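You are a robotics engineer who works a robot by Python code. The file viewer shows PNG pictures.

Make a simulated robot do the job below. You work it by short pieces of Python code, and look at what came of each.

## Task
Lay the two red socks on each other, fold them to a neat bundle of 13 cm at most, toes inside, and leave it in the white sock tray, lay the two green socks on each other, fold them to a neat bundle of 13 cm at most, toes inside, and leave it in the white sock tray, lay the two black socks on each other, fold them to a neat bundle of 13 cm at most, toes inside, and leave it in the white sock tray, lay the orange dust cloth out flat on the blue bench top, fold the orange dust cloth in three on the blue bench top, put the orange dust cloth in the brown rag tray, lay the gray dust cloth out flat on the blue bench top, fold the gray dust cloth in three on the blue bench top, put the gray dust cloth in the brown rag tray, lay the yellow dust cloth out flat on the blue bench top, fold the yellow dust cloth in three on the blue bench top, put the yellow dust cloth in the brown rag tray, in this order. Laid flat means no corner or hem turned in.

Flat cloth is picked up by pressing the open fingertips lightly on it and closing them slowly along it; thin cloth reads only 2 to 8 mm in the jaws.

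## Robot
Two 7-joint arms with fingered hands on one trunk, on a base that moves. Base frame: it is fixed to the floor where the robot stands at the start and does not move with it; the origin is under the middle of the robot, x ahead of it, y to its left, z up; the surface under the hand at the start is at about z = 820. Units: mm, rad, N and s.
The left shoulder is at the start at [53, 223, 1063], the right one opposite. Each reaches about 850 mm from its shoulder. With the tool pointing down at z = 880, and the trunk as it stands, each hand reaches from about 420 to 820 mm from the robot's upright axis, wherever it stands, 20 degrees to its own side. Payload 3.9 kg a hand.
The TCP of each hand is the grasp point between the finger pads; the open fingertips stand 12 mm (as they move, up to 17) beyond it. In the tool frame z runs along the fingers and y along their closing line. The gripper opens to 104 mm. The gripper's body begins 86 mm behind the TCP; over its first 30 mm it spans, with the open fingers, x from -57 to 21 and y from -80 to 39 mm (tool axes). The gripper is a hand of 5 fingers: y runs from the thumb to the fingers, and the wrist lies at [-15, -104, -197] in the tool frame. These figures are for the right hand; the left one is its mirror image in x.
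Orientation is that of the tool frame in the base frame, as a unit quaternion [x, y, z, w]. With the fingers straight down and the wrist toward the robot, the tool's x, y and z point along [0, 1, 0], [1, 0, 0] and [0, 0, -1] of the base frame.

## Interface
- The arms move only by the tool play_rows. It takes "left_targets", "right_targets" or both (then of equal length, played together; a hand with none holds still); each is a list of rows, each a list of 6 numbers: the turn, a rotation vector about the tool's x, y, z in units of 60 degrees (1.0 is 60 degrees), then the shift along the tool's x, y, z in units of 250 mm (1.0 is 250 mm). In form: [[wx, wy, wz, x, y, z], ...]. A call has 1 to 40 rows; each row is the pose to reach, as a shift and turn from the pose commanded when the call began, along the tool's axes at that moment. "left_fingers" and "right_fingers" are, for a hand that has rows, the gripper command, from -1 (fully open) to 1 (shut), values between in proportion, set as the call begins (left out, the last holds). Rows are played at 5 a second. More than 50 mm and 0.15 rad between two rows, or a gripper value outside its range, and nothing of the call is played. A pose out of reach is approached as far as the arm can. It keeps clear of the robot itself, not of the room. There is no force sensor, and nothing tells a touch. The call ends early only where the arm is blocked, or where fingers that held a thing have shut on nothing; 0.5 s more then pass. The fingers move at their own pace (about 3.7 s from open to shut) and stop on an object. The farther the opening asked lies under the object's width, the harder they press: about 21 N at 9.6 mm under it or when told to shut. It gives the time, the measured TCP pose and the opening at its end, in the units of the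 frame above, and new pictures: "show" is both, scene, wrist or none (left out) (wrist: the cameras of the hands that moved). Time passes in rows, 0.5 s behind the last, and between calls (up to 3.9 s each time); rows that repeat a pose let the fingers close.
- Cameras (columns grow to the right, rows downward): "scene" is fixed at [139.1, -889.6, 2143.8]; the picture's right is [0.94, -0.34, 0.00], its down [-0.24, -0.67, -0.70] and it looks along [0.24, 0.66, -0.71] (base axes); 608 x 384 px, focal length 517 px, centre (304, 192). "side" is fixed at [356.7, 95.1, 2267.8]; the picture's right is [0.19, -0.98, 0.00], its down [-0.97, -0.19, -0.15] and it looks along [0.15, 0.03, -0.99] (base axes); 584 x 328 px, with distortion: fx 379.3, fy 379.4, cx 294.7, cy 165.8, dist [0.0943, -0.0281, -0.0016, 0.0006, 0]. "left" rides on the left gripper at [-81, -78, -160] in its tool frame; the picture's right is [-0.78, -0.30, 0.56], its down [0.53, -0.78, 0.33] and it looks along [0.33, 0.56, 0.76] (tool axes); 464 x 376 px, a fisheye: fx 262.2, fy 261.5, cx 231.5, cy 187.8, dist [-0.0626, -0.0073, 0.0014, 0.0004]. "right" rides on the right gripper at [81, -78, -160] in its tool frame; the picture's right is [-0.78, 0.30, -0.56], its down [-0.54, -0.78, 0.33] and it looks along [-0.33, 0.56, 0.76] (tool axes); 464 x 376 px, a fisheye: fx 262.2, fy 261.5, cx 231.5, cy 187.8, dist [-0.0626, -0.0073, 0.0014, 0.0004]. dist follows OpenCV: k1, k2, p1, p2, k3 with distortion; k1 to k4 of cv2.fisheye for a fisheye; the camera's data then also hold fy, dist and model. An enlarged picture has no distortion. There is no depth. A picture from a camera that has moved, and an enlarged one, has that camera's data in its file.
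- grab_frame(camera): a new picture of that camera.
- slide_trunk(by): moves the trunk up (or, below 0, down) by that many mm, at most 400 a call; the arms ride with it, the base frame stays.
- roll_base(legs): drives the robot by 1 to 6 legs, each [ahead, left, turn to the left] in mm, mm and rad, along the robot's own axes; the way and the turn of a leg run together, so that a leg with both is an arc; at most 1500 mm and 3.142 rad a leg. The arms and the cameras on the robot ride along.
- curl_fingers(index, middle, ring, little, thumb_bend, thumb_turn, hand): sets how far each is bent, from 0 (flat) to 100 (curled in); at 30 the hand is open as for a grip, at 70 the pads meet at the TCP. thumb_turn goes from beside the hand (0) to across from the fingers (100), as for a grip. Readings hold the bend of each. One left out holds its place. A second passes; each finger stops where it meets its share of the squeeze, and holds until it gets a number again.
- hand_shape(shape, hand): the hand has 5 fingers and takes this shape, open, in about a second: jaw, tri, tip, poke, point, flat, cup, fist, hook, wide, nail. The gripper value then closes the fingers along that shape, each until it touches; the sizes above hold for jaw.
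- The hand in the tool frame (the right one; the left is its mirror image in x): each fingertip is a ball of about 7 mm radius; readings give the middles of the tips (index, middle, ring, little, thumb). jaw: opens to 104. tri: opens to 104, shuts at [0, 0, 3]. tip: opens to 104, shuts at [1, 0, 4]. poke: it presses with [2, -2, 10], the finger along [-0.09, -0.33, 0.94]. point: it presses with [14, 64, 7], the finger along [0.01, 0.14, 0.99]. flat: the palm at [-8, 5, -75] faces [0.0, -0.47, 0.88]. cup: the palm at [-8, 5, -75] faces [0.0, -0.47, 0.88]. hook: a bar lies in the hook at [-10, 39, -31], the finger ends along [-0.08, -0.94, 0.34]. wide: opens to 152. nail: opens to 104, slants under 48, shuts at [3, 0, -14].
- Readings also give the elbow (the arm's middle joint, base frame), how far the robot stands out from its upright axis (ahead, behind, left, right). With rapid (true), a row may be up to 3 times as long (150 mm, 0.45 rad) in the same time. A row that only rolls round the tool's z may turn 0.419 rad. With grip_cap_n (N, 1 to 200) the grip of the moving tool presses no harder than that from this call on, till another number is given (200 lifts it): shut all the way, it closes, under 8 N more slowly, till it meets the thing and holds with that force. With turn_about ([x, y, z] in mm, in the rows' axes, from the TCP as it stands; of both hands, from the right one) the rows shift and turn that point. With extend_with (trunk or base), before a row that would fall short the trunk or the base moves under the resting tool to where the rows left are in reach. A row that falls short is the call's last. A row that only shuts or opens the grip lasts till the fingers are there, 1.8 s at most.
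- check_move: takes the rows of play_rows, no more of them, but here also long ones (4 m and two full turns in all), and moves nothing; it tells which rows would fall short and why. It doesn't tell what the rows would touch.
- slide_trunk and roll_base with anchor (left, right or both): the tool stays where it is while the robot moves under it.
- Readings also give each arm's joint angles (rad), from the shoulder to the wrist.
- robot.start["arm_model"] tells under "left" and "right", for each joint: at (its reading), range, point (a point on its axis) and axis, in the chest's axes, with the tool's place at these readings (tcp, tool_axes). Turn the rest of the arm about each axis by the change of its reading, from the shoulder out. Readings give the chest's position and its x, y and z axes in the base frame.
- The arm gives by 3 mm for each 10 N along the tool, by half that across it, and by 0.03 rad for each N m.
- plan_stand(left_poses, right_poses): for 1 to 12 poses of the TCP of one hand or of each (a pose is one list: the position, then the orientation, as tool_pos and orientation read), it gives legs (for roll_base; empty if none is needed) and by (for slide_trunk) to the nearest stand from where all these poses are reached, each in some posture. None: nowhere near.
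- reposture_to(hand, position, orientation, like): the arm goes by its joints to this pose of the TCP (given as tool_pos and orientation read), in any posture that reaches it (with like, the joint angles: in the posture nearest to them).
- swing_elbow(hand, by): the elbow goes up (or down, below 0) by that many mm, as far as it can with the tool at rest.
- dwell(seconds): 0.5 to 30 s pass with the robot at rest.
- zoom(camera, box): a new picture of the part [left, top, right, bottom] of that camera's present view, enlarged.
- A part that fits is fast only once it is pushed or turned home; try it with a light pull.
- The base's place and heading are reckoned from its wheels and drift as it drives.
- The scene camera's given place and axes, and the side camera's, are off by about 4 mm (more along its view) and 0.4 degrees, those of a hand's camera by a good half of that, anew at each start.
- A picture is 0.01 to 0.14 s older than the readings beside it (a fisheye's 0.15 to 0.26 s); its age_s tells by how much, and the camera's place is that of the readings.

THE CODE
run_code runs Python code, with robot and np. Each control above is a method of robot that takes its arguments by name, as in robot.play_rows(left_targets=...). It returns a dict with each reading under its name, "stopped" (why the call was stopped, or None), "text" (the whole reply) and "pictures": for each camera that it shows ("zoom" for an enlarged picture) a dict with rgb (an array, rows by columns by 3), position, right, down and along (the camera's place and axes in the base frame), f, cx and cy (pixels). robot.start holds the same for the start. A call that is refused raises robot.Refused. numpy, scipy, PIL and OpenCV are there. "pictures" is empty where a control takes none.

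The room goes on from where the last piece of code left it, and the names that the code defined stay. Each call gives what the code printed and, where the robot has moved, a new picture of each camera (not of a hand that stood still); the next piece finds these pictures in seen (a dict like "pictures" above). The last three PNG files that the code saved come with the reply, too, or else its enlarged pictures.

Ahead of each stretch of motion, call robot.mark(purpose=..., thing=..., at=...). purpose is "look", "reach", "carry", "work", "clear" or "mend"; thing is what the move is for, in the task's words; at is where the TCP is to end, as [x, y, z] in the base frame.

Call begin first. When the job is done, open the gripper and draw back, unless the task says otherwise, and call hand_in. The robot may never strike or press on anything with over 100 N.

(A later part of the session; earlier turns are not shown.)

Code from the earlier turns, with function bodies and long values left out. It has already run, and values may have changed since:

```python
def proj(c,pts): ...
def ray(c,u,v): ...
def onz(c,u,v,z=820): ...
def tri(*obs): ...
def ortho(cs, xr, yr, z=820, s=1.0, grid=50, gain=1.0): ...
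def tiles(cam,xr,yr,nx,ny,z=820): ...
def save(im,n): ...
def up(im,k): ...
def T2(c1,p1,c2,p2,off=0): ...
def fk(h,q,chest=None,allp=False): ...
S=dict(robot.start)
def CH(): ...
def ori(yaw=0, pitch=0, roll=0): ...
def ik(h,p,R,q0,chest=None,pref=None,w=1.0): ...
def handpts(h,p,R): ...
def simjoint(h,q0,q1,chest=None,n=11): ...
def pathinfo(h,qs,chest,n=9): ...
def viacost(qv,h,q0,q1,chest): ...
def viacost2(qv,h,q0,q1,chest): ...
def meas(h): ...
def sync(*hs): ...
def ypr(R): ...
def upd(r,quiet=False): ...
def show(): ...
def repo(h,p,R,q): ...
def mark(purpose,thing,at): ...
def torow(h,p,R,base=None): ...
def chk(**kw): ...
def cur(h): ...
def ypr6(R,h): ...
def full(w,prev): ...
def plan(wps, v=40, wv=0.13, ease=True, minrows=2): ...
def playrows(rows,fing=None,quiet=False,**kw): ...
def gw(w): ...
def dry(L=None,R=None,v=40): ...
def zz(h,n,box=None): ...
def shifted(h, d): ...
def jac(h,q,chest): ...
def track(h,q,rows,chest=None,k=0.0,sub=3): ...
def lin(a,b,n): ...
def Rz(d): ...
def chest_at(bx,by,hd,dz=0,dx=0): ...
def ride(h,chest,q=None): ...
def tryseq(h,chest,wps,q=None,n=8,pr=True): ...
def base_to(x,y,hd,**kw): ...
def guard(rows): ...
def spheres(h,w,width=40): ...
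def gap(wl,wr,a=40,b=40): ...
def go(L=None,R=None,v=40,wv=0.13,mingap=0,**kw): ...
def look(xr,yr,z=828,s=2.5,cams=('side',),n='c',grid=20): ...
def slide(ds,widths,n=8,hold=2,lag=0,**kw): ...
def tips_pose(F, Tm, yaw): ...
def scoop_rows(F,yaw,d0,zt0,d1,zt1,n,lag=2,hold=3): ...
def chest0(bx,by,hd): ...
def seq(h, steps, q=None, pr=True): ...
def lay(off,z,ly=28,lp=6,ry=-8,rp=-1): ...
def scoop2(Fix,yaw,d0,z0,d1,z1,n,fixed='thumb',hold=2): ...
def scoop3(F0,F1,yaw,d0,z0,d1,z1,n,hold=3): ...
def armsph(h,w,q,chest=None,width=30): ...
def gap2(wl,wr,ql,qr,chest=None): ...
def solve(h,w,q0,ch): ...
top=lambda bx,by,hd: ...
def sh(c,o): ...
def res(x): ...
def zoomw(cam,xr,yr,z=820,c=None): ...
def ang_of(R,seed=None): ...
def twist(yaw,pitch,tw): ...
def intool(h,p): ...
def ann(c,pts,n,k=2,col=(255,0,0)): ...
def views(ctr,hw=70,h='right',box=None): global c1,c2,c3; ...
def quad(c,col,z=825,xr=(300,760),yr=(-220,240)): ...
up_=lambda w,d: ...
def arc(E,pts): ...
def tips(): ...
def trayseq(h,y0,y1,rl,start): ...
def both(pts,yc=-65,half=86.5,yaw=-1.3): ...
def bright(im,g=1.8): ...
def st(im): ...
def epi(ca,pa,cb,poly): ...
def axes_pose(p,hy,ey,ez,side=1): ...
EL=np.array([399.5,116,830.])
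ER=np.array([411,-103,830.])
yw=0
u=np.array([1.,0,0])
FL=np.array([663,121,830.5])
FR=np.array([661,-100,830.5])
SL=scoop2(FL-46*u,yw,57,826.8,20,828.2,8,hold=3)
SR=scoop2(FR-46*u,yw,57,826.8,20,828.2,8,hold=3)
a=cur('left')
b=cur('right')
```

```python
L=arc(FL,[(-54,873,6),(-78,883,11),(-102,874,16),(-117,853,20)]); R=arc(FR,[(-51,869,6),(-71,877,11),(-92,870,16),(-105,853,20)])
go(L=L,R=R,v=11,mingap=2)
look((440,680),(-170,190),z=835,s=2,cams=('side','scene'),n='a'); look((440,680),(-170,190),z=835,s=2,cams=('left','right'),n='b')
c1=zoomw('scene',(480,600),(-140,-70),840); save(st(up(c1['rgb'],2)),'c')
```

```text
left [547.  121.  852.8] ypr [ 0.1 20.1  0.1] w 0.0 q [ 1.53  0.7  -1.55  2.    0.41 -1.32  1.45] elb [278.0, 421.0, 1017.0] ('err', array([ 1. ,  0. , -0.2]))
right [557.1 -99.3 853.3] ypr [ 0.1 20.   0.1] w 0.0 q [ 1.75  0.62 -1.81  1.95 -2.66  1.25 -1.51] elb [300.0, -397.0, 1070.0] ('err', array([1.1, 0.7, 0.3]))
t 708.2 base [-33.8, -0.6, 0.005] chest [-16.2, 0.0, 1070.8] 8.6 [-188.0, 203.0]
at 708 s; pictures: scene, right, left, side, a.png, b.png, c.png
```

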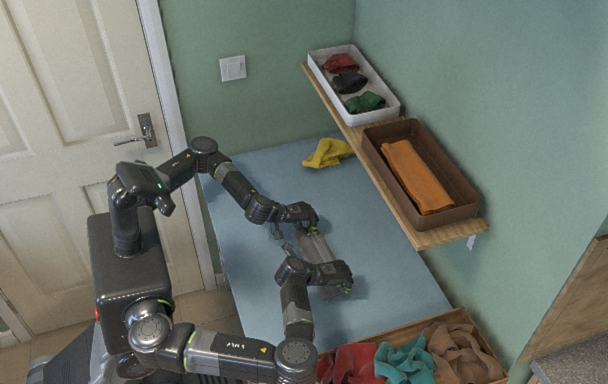

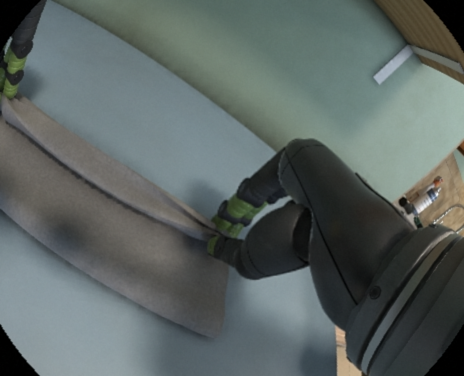

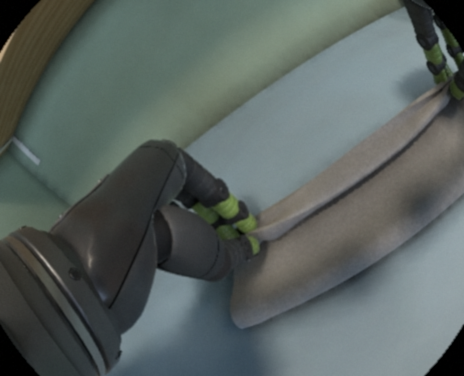

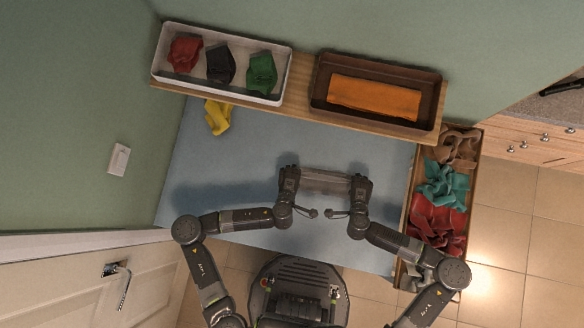

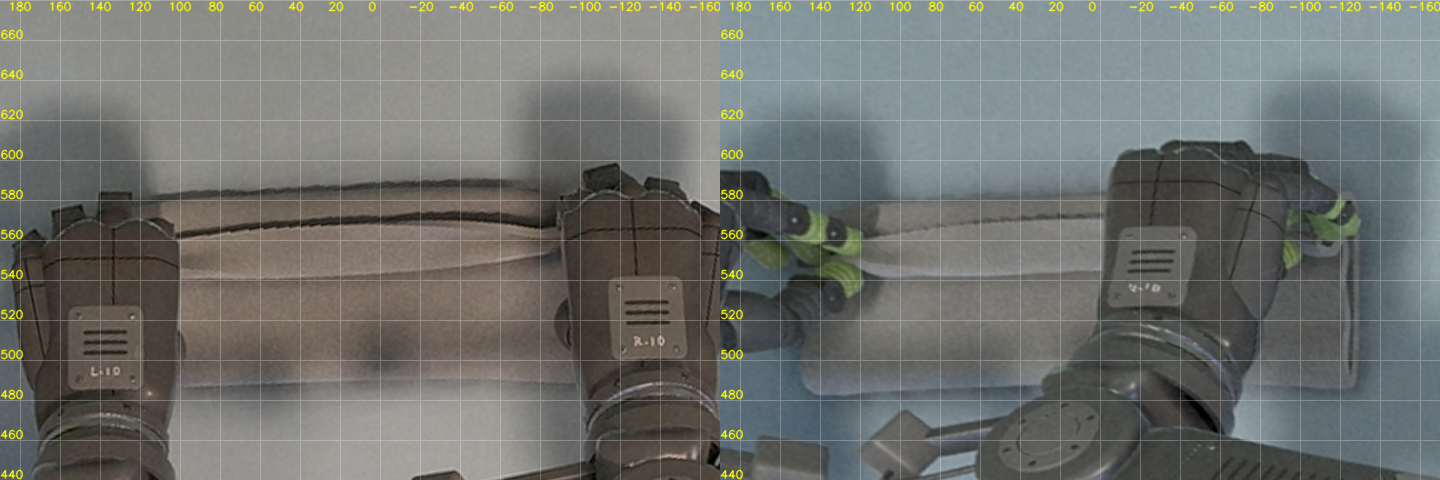

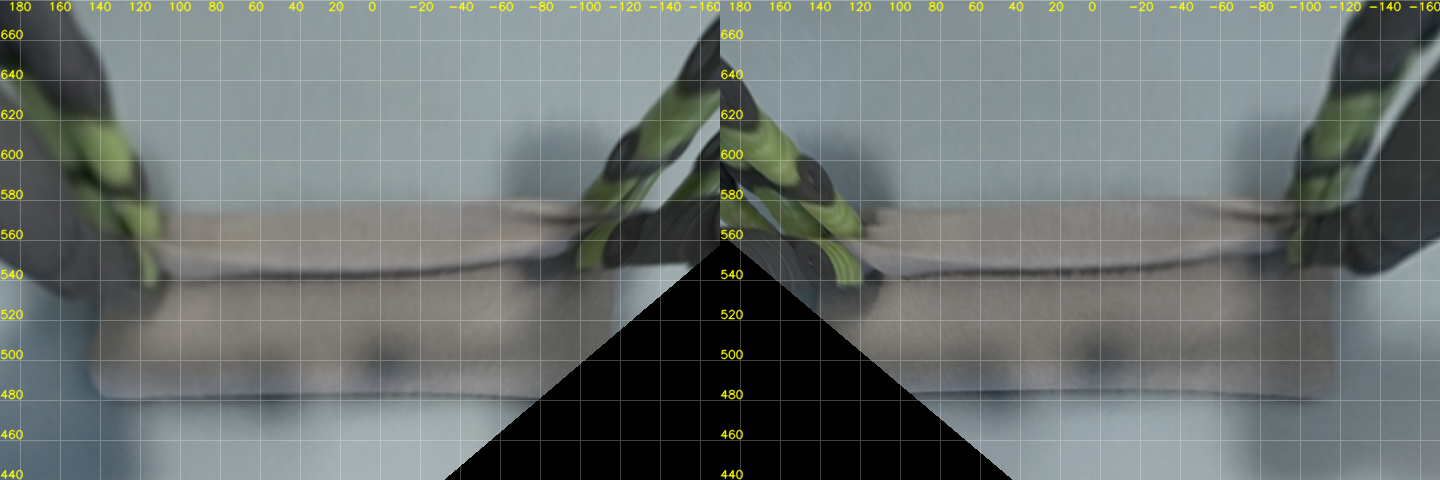

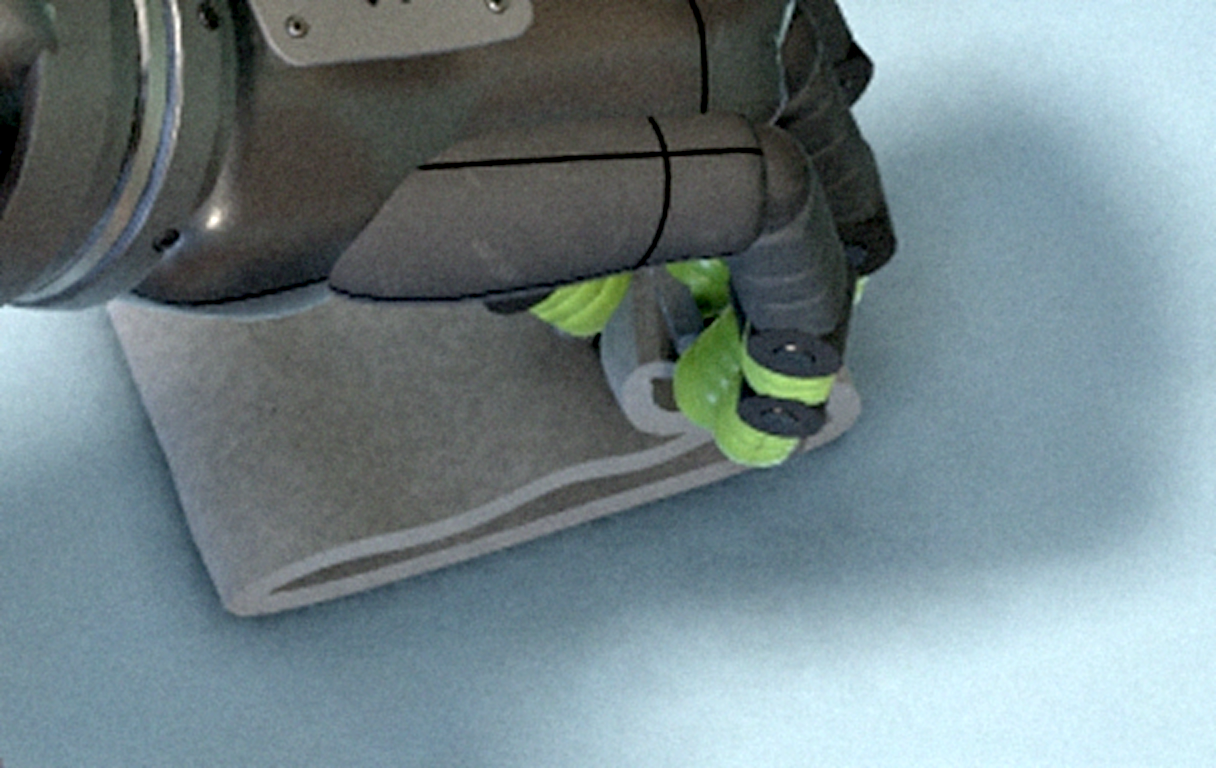

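```python
go(L=arc(FL,[(-124,849,20)]),R=arc(FR,[(-109,849,20)]),v=6,mingap=2,quiet=True)
mark('clear','gray dust cloth',[478,115,890])
go(L=arc(FL,[(-135,852,16),(-152,856,11),(-170,868,7),(-185,890,4)]),R=arc(FR,[(-121,852,16),(-140,856,11),(-160,868,7),(-178,890,4)]),v=[4,6,8,12],wl=30,wr=30,mingap=2)
look((440,680),(-170,190),z=835,s=2,cams=('side','scene'),n='a'); look((440,680),(-170,190),z=835,s=2,cams=('left','right'),n='b')
c1=zoomw('scene',(480,600),(-140,-70),840); save(st(up(c1['rgb'],2)),'c')
```

```text
left [479.4 121.4 889.5] ypr [0.2 4.4 0.2] w 30.7 q [ 1.66  0.72 -1.45  2.1   0.86 -1.51  1.36] elb [277.0, 426.0, 1052.0] ('err', array([ 1.4,  0.4, -0.5]))
right [484.3 -99.4 889.8] ypr [0.1 4.  0.1] w 30.7 q [ 1.88  0.66 -1.71  2.06 -2.19  1.38 -1.65] elb [290.0, -408.0, 1107.0] ('err', array([ 1.3,  0.6, -0.2]))
t 712.5 base [-33.8, -0.6, 0.005] chest [-16.1, -0.1, 1070.5] 8.6 [-188.0, 203.0]
at 713 s; pictures: scene, right, left, side, a.png, b.png, c.png
```

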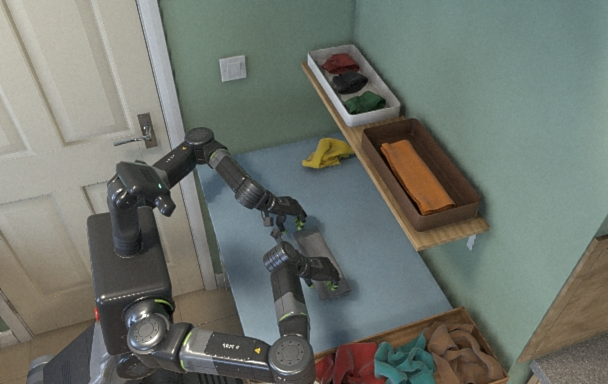

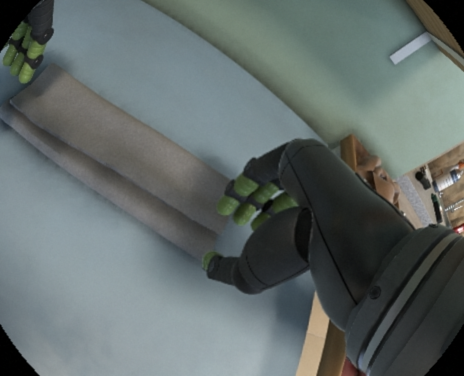

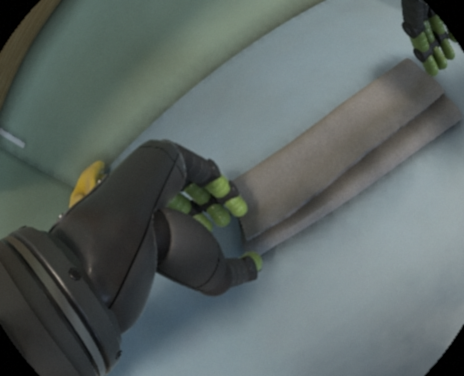

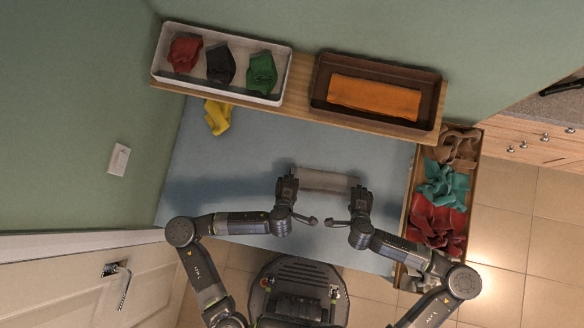

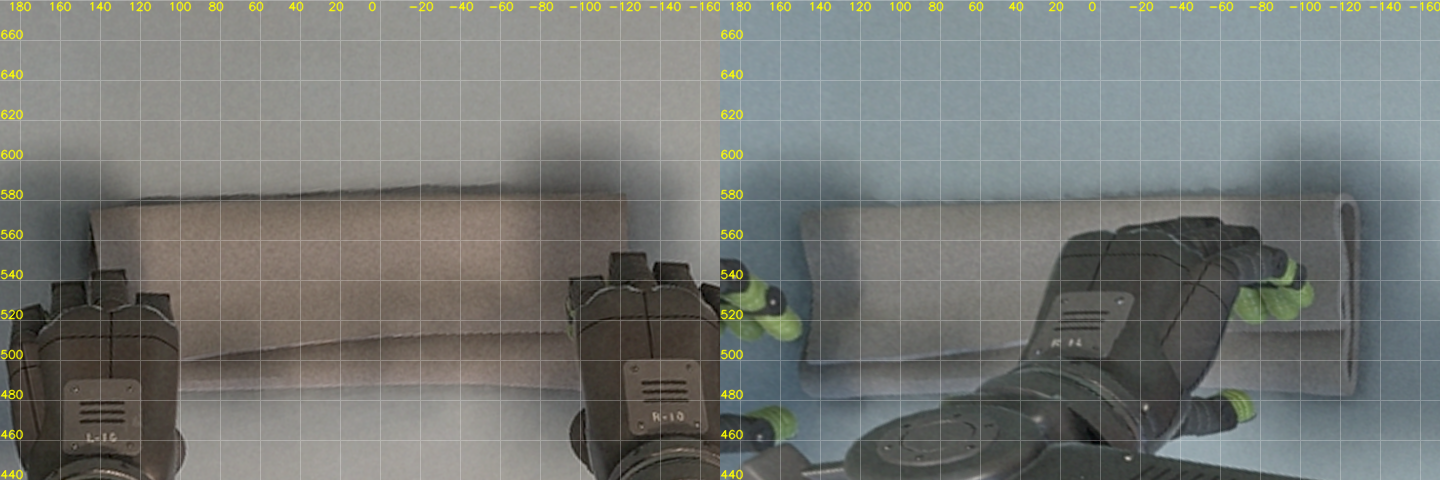

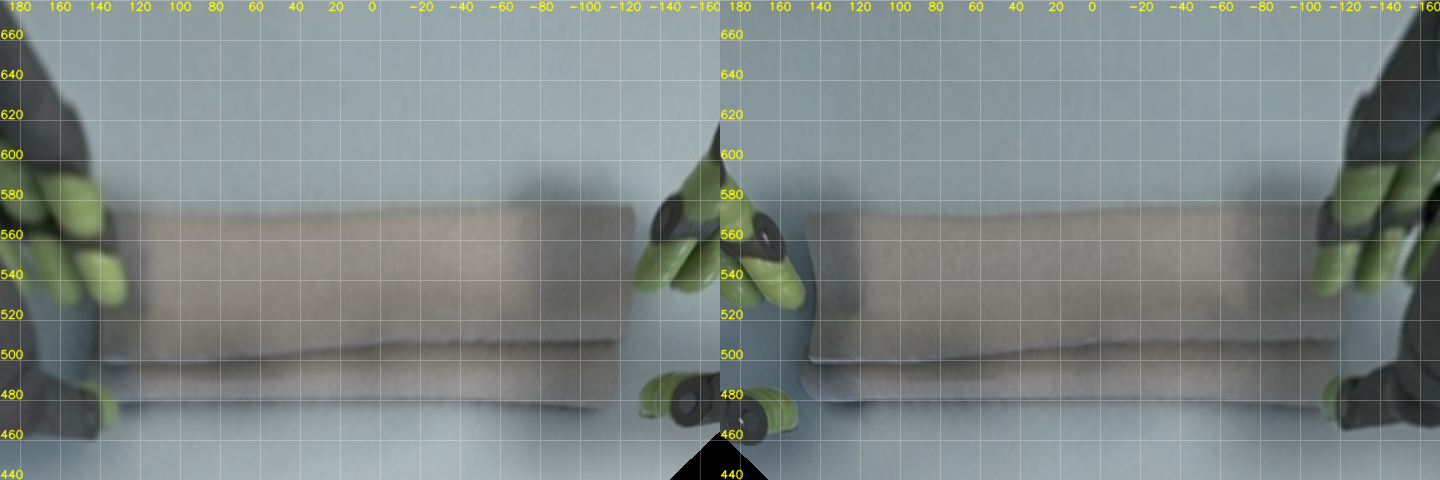

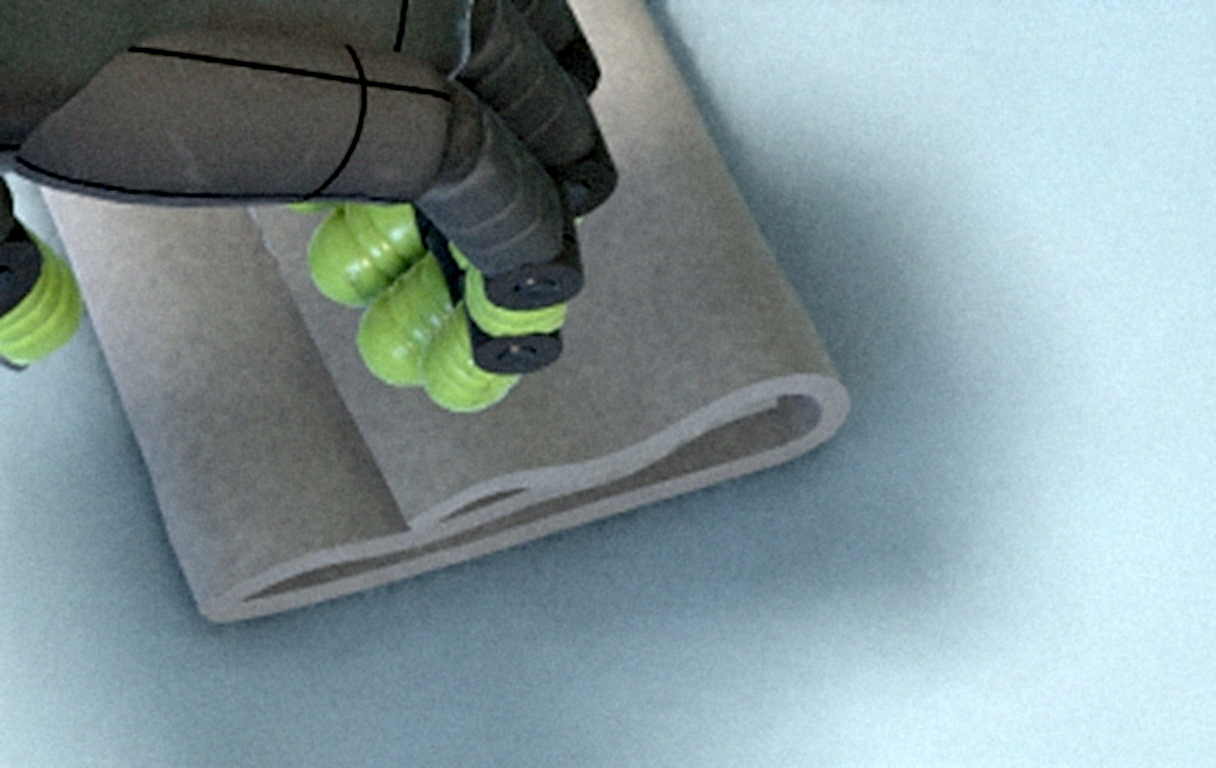

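```python
yw=0; u=np.array([1.,0,0])
FLp=np.array([535,97,836.]); FRp=np.array([536,-76,836.])
SL=scoop3(FLp,FLp+[-2,0,-.5],yw,63,827.2,20,830.0,9); SR=scoop3(FRp,FRp+[-2,0,-.5],yw,64,827.2,20,830.0,9)
SL[:,5]=-9; SR[:,5]=9; SL[-4:,5]=-10; SR[-4:,5]=10
print(SL[[0,9]].round(1),SR[[0,9]].round(1),gap(SL[0],SR[0]),gap(SL[-1],SR[-1]))
mark('reach','gray dust cloth',SL[0,:3].round().tolist())
go(L=[up_(SL[0],26),SL[0]],R=[up_(SR[0],26),SR[0]],v=[12,7],wl=49,wr=50,hold=1,mingap=2)
tips(); zz('left','a'); zz('right','b')
```

```text
[[503.   97.  835.1   0.    8.   -9. ]
 [522.1  97.  836.1   0.   15.4 -10. ]] [[503.5 -76.  835.1   0.    7.8   9. ]
 [523.1 -76.  836.1   0.   15.4  10. ]] 7.855343526671923 8.534682683633989
left [504.   97.2 836.5] ypr [-0.2  8.1 -8.7] w 47.9 q [ 1.5   0.72 -1.49  2.04  0.65 -1.28  1.46] elb [272.0, 426.0, 1012.0] ('err', array([1. , 0.2, 1.4]))
right [504.2 -75.2 837.2] ypr [0.2 7.9 9. ] w 50.5 q [ 1.72  0.66 -1.75  2.02 -2.44  1.2  -1.49] elb [293.0, -407.0, 1065.0] ('err', array([0.7, 0.8, 2.1]))
t 715.0 base [-33.8, -0.6, 0.005] chest [-17.6, 0.0, 1071.8] 8.5 [-188.0, 203.0]
left [[535.3, 91.2, 837.8], [535.6, 107.9, 835.7], [535.3, 123.5, 836.7], [535.9, 141.5, 846.5], [472.5, 96.0, 828.8]]
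right [[537.3, -69.3, 838.5], [536.7, -86.5, 835.6], [536.7, -101.7, 837.7], [537.7, -121.1, 847.9], [472.2, -74.9, 829.3]]
at 715 s; pictures: scene, right, left, side, a.png, b.png
```

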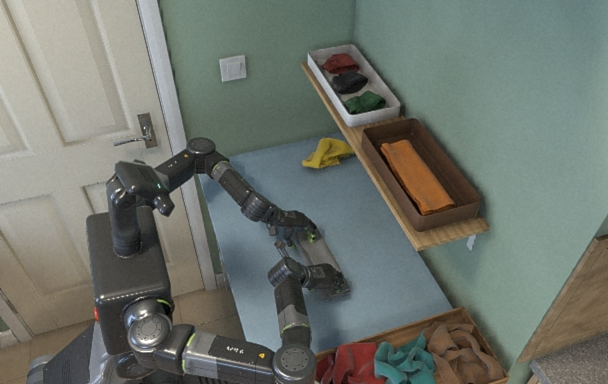

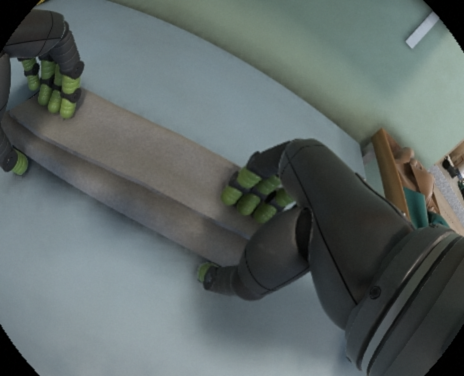

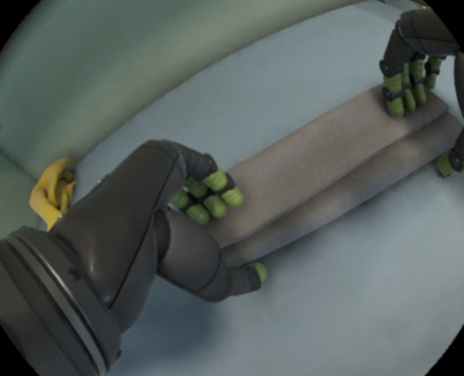

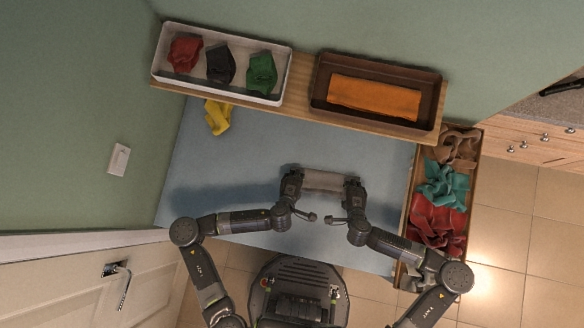

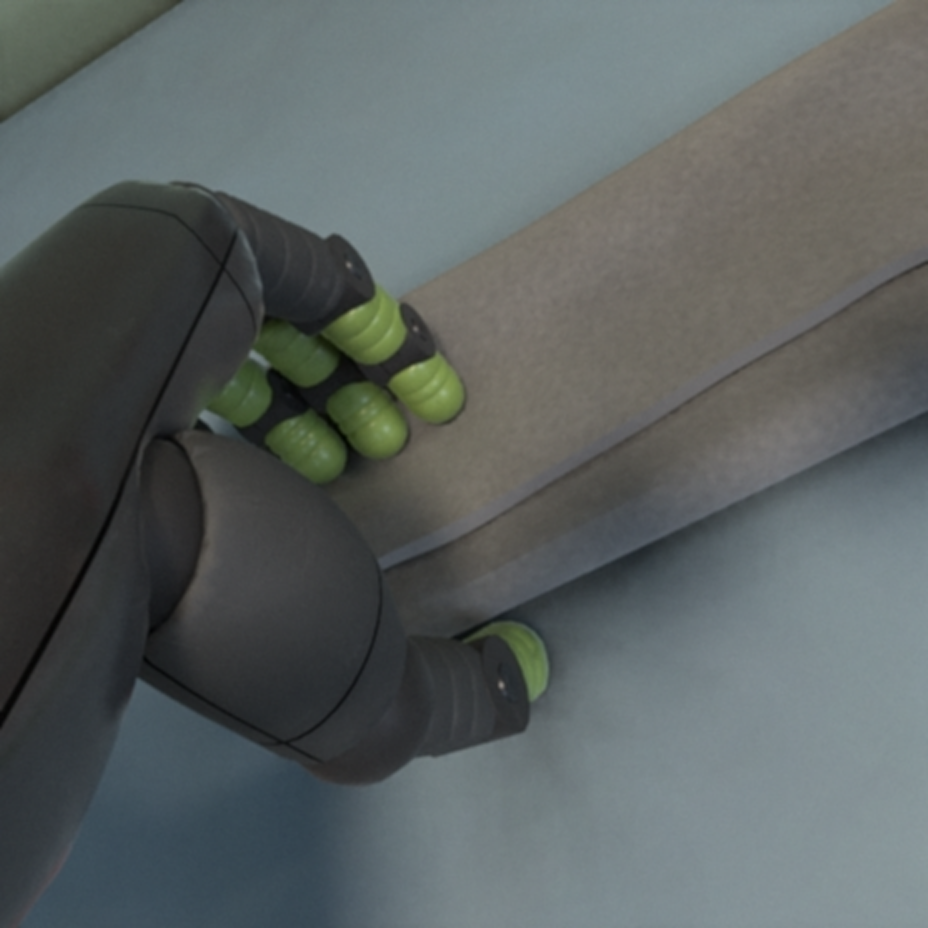

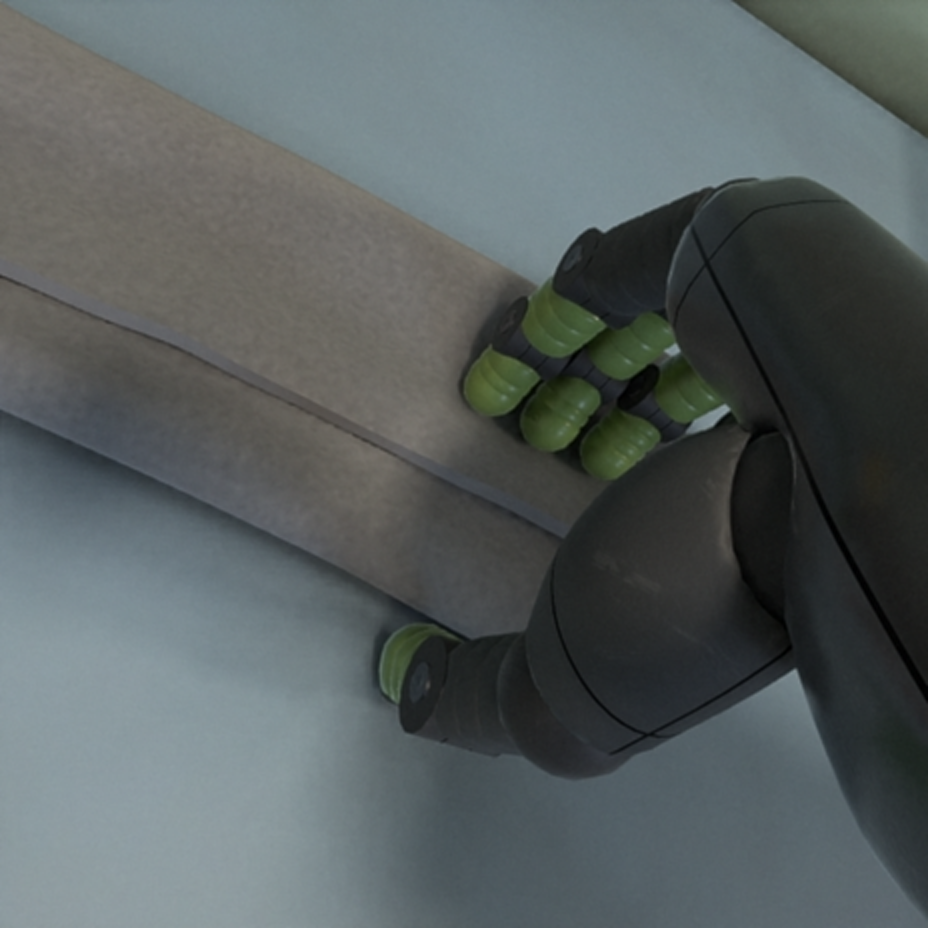

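```python
playrows({'left':SL[1:],'right':SR[1:]},{'left':1,'right':1})
print(S['left_fingertips'],S['right_fingertips'])
zz('left','a',[180,60,460,340]); zz('right','b'); c1=zoomw('scene',(480,600),(-140,-70),840); save(st(up(c1['rgb'],2)),'c')
```

```text
left [523.5  96.7 840.3] ypr [-0.1 15.8 -9.7] w 0.0 q [ 1.45  0.72 -1.49  2.04  0.46 -1.26  1.53] elb [269.0, 425.0, 1000.0] ('err', array([ 1.4, -0.3,  4.2]))
right [525.  -74.7 840.7] ypr [ 0.2 15.7 10. ] w 0.7 q [ 1.68  0.66 -1.76  2.02 -2.64  1.2  -1.41] elb [294.1, -406.0, 1054.0] ('err', array([1.9, 1.3, 4.6]))
t 718.0 base [-33.7, -0.6, 0.005] chest [-17.8, -0.1, 1071.8] 8.5 [-188.0, 203.0]
[[-5.5, 5.3, 4.8], [11.4, 5.8, 3.9], [27.7, 2.1, 0.4], [42.4, 2.3, -11.4], [0.5, -14.8, 2.8]] [[12.6, 4.1, 3.8], [-10.7, 7.2, 4.5], [-27.6, 1.6, -0.5], [-41.7, 1.7, -12.9], [2.9, -14.3, 2.4]]
at 718 s; pictures: scene, right, left, side, a.png, b.png, c.png
```

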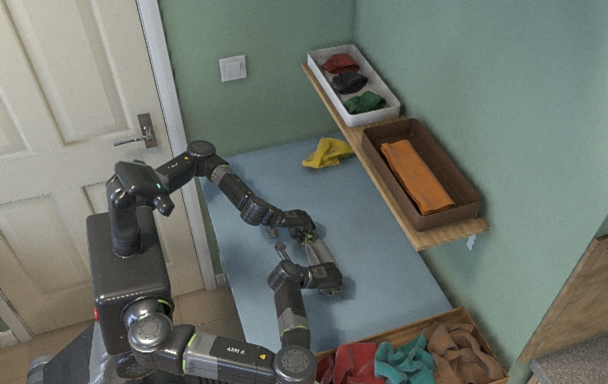

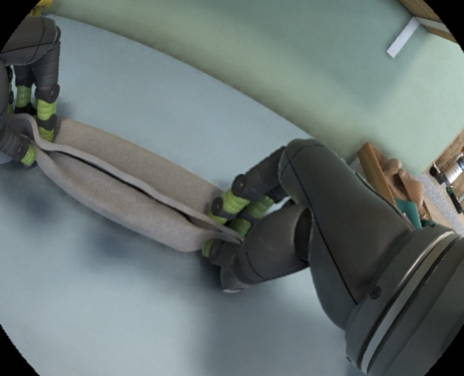

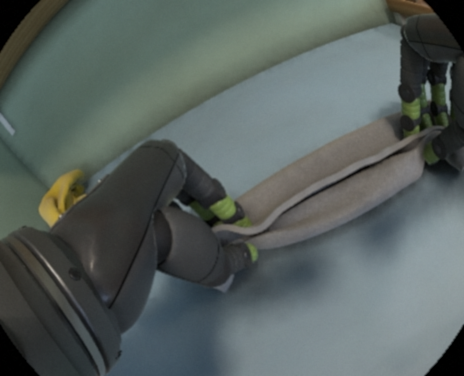

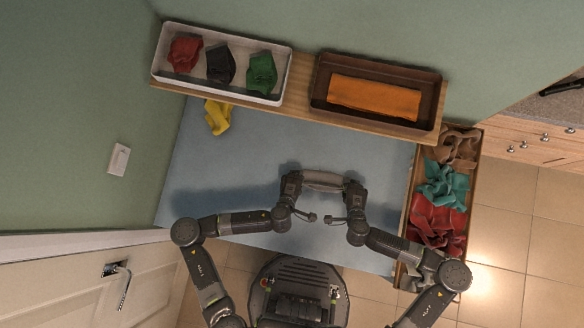

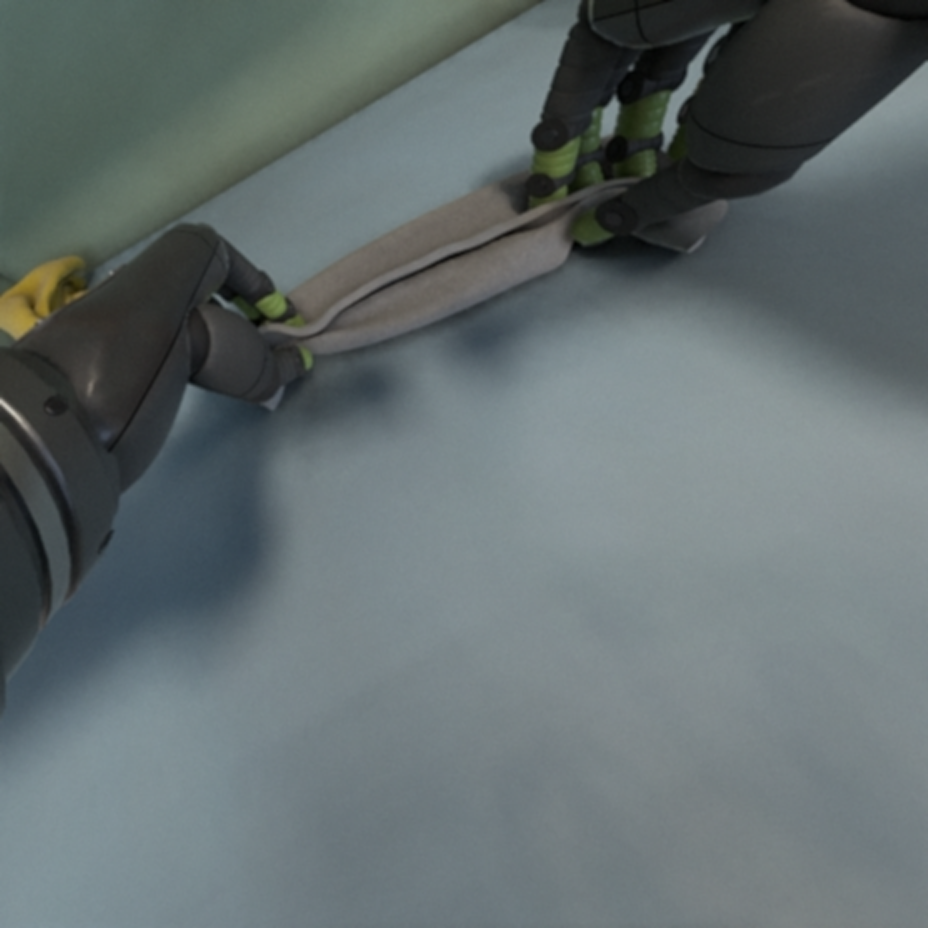

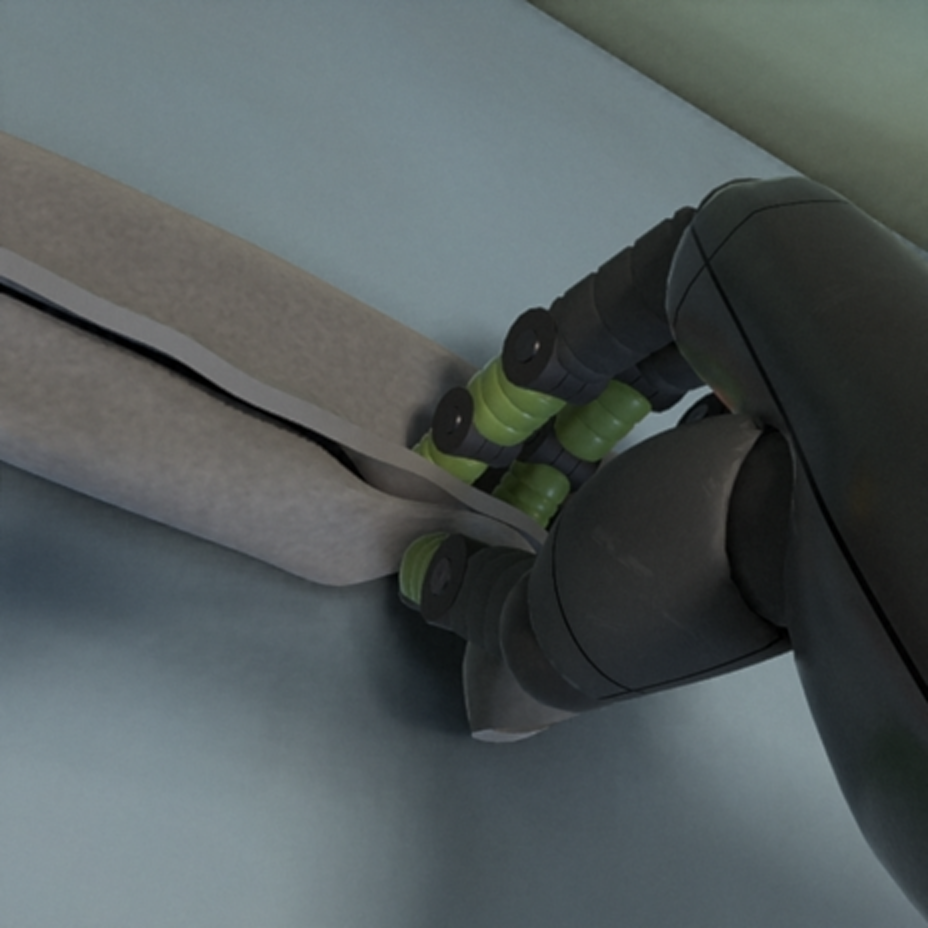

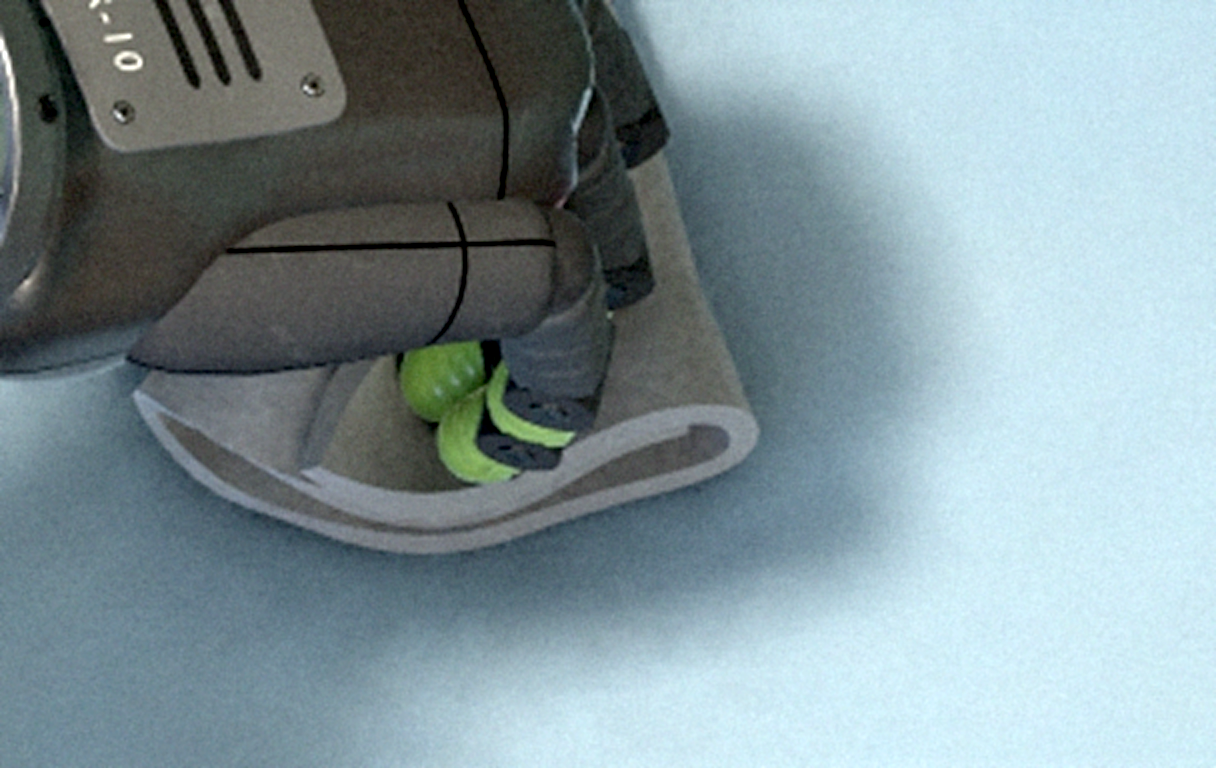

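```python
mark('carry','gray dust cloth',[765,22,1220])
a=cur('left'); b=cur('right')
go(L=[[a[0]+3,a[1],a[2]+25,0,13,-10],[a[0]+4,a[1]-6,a[2]+80,0,10,-9]],R=[[b[0]+3,b[1],b[2]+25,0,13,10],[b[0]+2,b[1]-6,b[2]+80,0,10,9]],v=[8,14],mingap=2)
print(S['left_fingertips'],S['right_fingertips'])
views([530,0,880],hw=70,h=None); zz('left','c',[180,60,460,340])
```

```text
left [527.   90.7 916. ] ypr [-0.2 10.  -9. ] w 0.0 q [ 1.66  0.68 -1.41  1.98  0.81 -1.35  1.4 ] elb [285.0, 416.0, 1051.0] ('err', array([ 0.9, -0.3, -0.1]))
right [526.3 -81.6 916.1] ypr [-0.3  9.9  9.2] w 0.0 q [ 1.86  0.68 -1.66  1.99 -2.27  1.24 -1.6 ] elb [289.0, -411.0, 1101.0] ('err', array([ 1.2,  0.4, -0. ]))
t 720.4 base [-33.8, -0.6, 0.005] chest [-15.9, -0.1, 1070.4] 8.6 [-188.0, 203.0]
[[-5.0, 5.3, 3.8], [11.2, 5.1, 3.1], [26.9, -0.8, -0.2], [42.4, 2.3, -11.4], [1.2, -15.1, 4.2]] [[8.1, 3.9, 5.4], [-10.0, 3.7, 3.6], [-26.1, -2.6, -1.0], [-41.7, 1.7, -12.9], [4.2, -13.3, 4.3]]
at 721 s; pictures: scene, right, left, side, a.png, b.png, c.png
```

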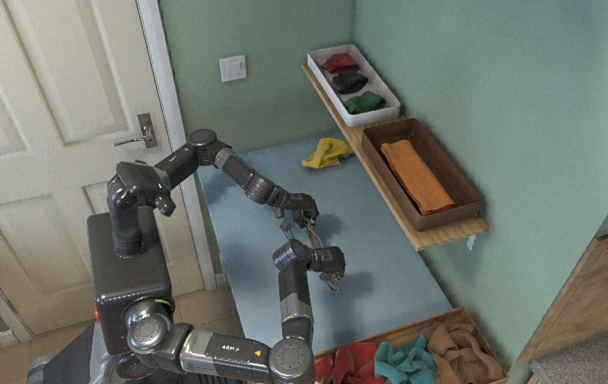

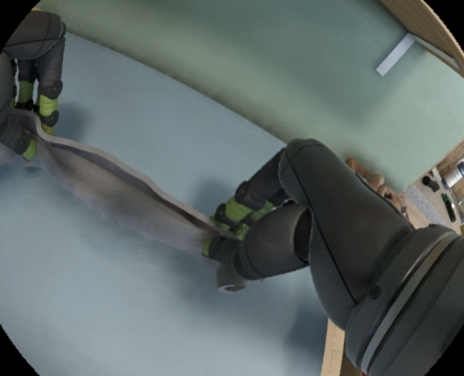

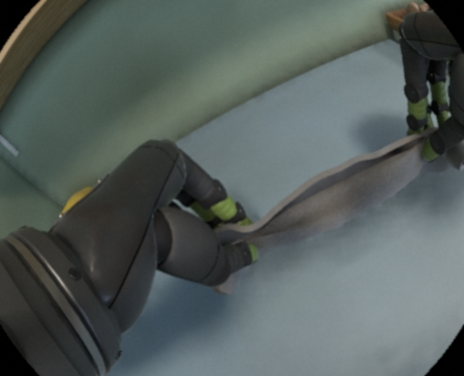

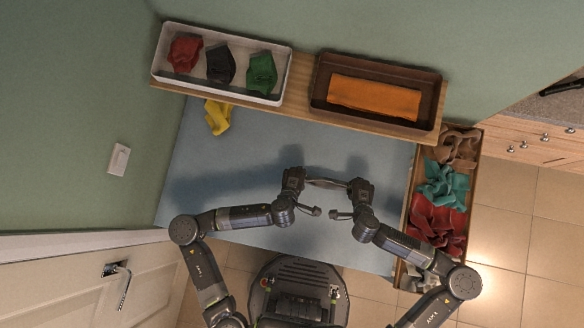

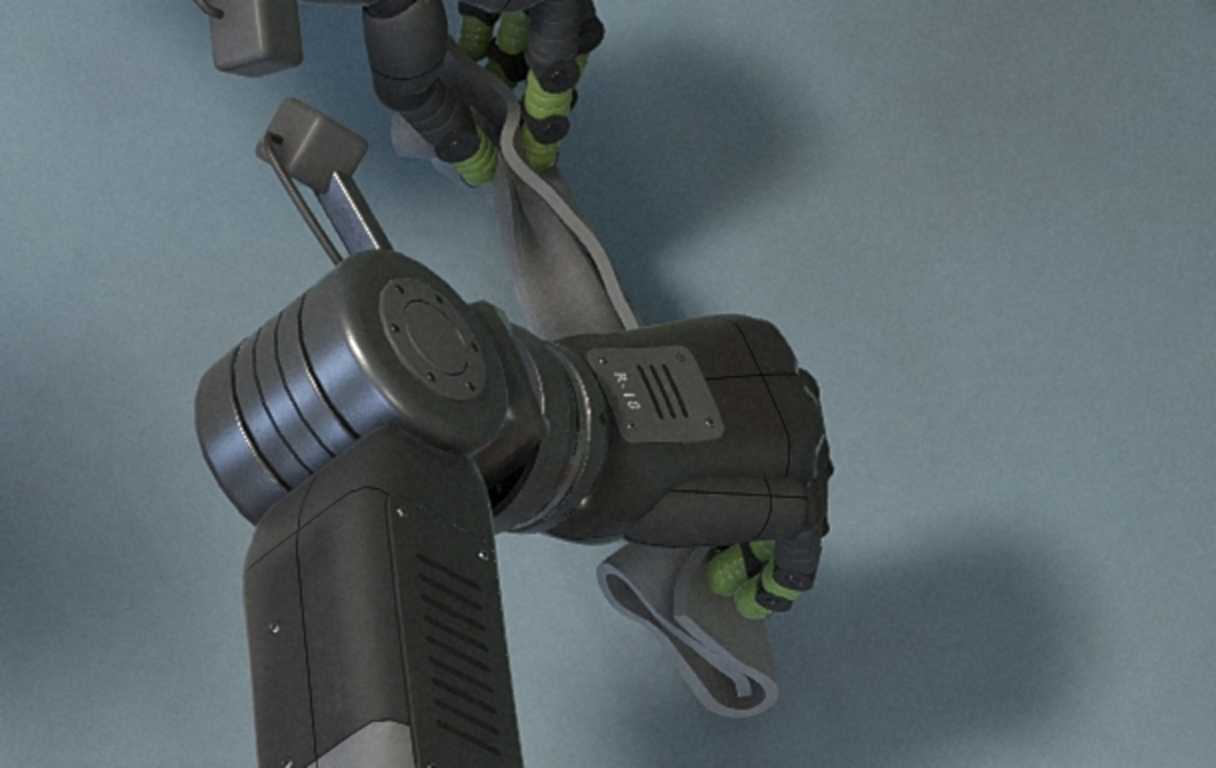

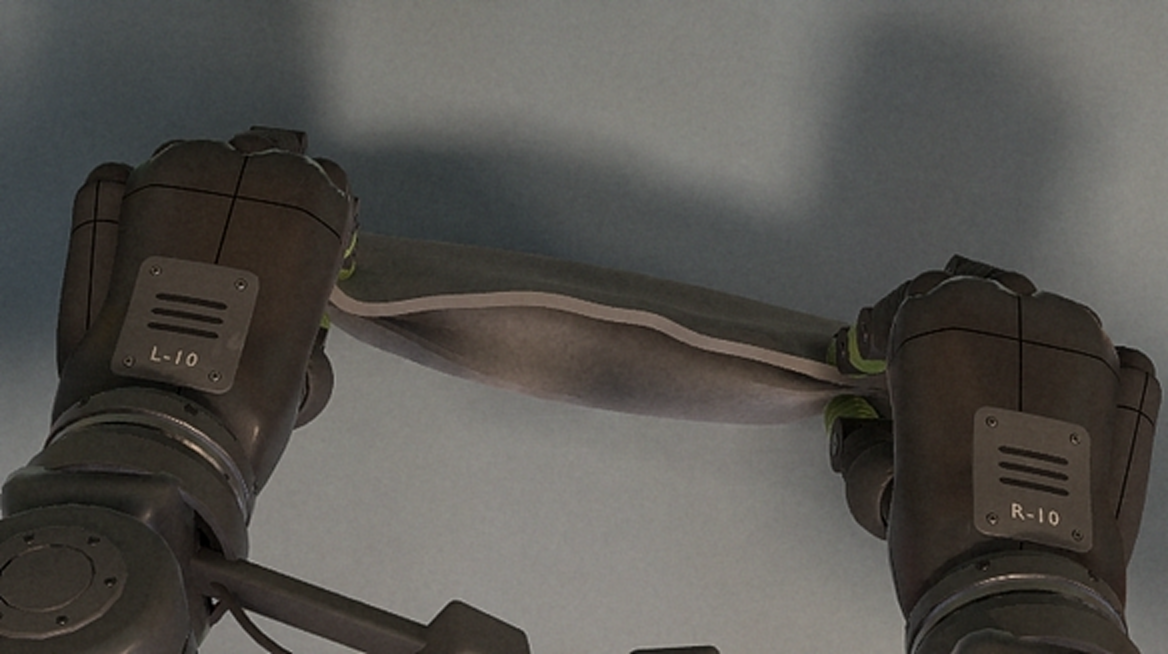

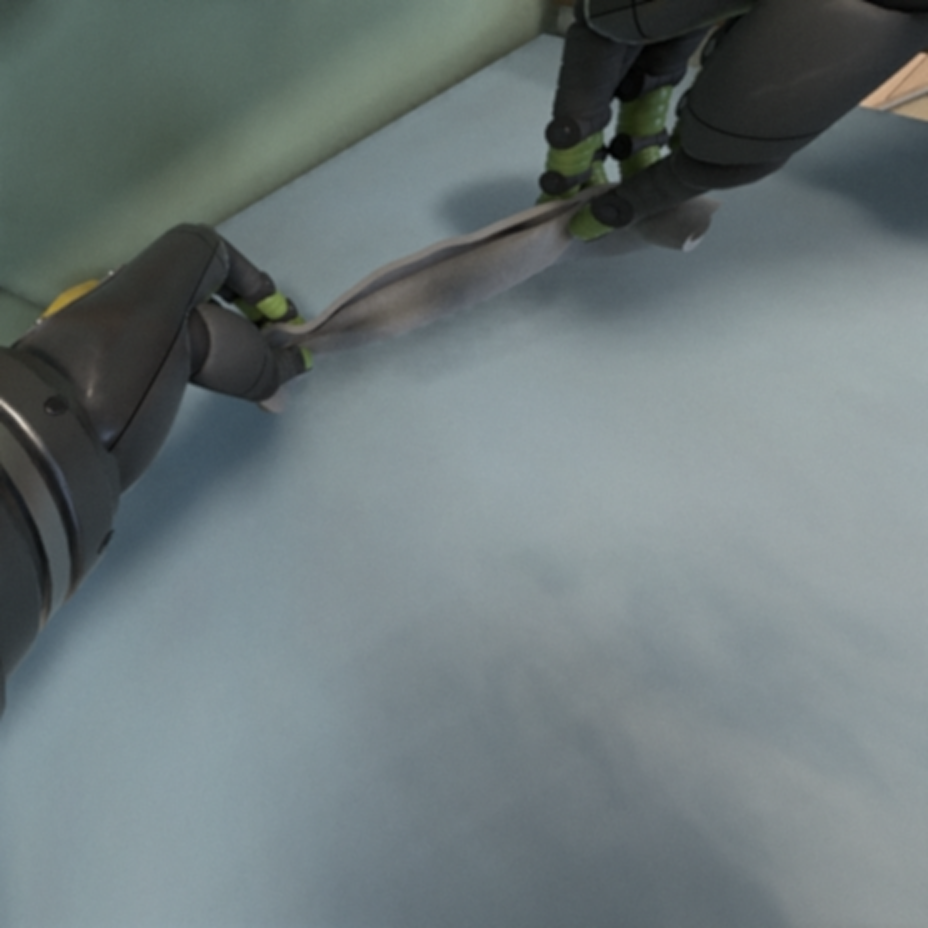

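```python
import inspect
show()
```

```text
left [527.   90.7 916. ] ypr [-0.2 10.  -9. ] w 0.0 q [ 1.66  0.68 -1.41  1.98  0.81 -1.35  1.4 ] elb [285.0, 416.0, 1051.0] ('err', array([ 0.9, -0.3, -0.1]))
right [526.3 -81.6 916.1] ypr [-0.3  9.9  9.2] w 0.0 q [ 1.86  0.68 -1.66  1.99 -2.27  1.24 -1.6 ] elb [289.0, -411.0, 1101.0] ('err', array([ 1.2,  0.4, -0. ]))
t 720.4 base [-33.8, -0.6, 0.005] chest [-15.9, -0.1, 1070.4] 8.6 [-188.0, 203.0]
at 721 s; pictures: none, as the robot has not moved
```

```python
mark('carry','gray dust cloth',[762,-65,1220])
go(L=[[520,70,1040,0,10,-9],[512,52,1145,-1,10,-9]],R=[[522,-103,1040,0,10,9],[508,-121,1145,-1,10,9]],v=30,mingap=2)
r=robot.slide_trunk(by=200); upd(r,True); sync(); show()
base_to(36,-30,0)
print(tips())
look((640,880),(-260,150),z=1200,cams=('side',),n='a')
look((640,880),(-260,150),z=1241,cams=('left','right'),n='b')
```

```text
left [ 512.2   51.2 1144.6] ypr [-0.7 10.  -9.1] w 0.0 q [ 2.07  0.46 -1.2   1.67  1.21 -1.64  1.21] elb [300.0, 353.0, 1175.0] ('err', array([ 0.2, -0.8, -0.4]))
right [ 508.6 -120.4 1145.2] ypr [-0.8  9.8  9.3] w 0.0 q [ 2.24  0.69 -1.43  1.76 -1.76  1.48 -1.96] elb [251.0, -415.0, 1201.0] ('err', array([0.6, 0.6, 0.2]))
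t 723.4 base [-33.8, -0.6, 0.005] chest [-16.2, -0.4, 1070.9] 8.6 [-188.0, 203.0]
left [ 513.2   51.2 1344.3] ypr [-1.1 10.3 -8.9] w 0.0 q [ 1.65  0.29 -0.85  1.54  0.87 -1.79  0.96] elb [293.0, 305.0, 1311.0] ('err', array([0., 0., 0.]))
right [ 509.3 -121.  1344.6] ypr [-1.  10.2  9. ] w 0.0 q [ 1.95  0.62 -1.31  1.63 -1.88  1.5  -2.05] elb [236.0, -397.0, 1382.0] ('err', array([0., 0., 0.]))
t 726.5 base [-33.7, -0.6, 0.005] chest [-58.4, -1.0, 1273.6] 0.1 [-388.0, 3.0]
left [ 583.7   18.3 1344.5] ypr [-1.4 10.1 -8.8] w 0.0 q [ 1.65  0.29 -0.85  1.54  0.88 -1.8   0.96] elb [366.0, 273.0, 1312.0] ('err', array([0., 0., 0.]))
right [ 579.  -153.9 1345.2] ypr [-1.4  9.9  9.2] w 0.0 q [ 1.95  0.62 -1.31  1.63 -1.88  1.5  -2.05] elb [304.0, -428.0, 1382.0] ('err', array([0., 0., 0.]))
t 728.3 base [37.9, -27.1, 0.001] chest [13.1, -30.2, 1273.7] 0.2 [-388.0, 3.0]
left [[589.4, 12.8, 1342.5], [589.5, 28.9, 1340.7], [583.5, 44.9, 1340.5], [585.1, 62.0, 1349.5], [569.6, 18.8, 1337.6]]
right [[584.0, -145.3, 1341.9], [583.6, -165.4, 1339.4], [575.6, -179.7, 1341.6], [577.4, -197.1, 1351.4], [565.9, -148.0, 1339.9]]
None
at 729 s; pictures: scene, right, left, side, a.png
```

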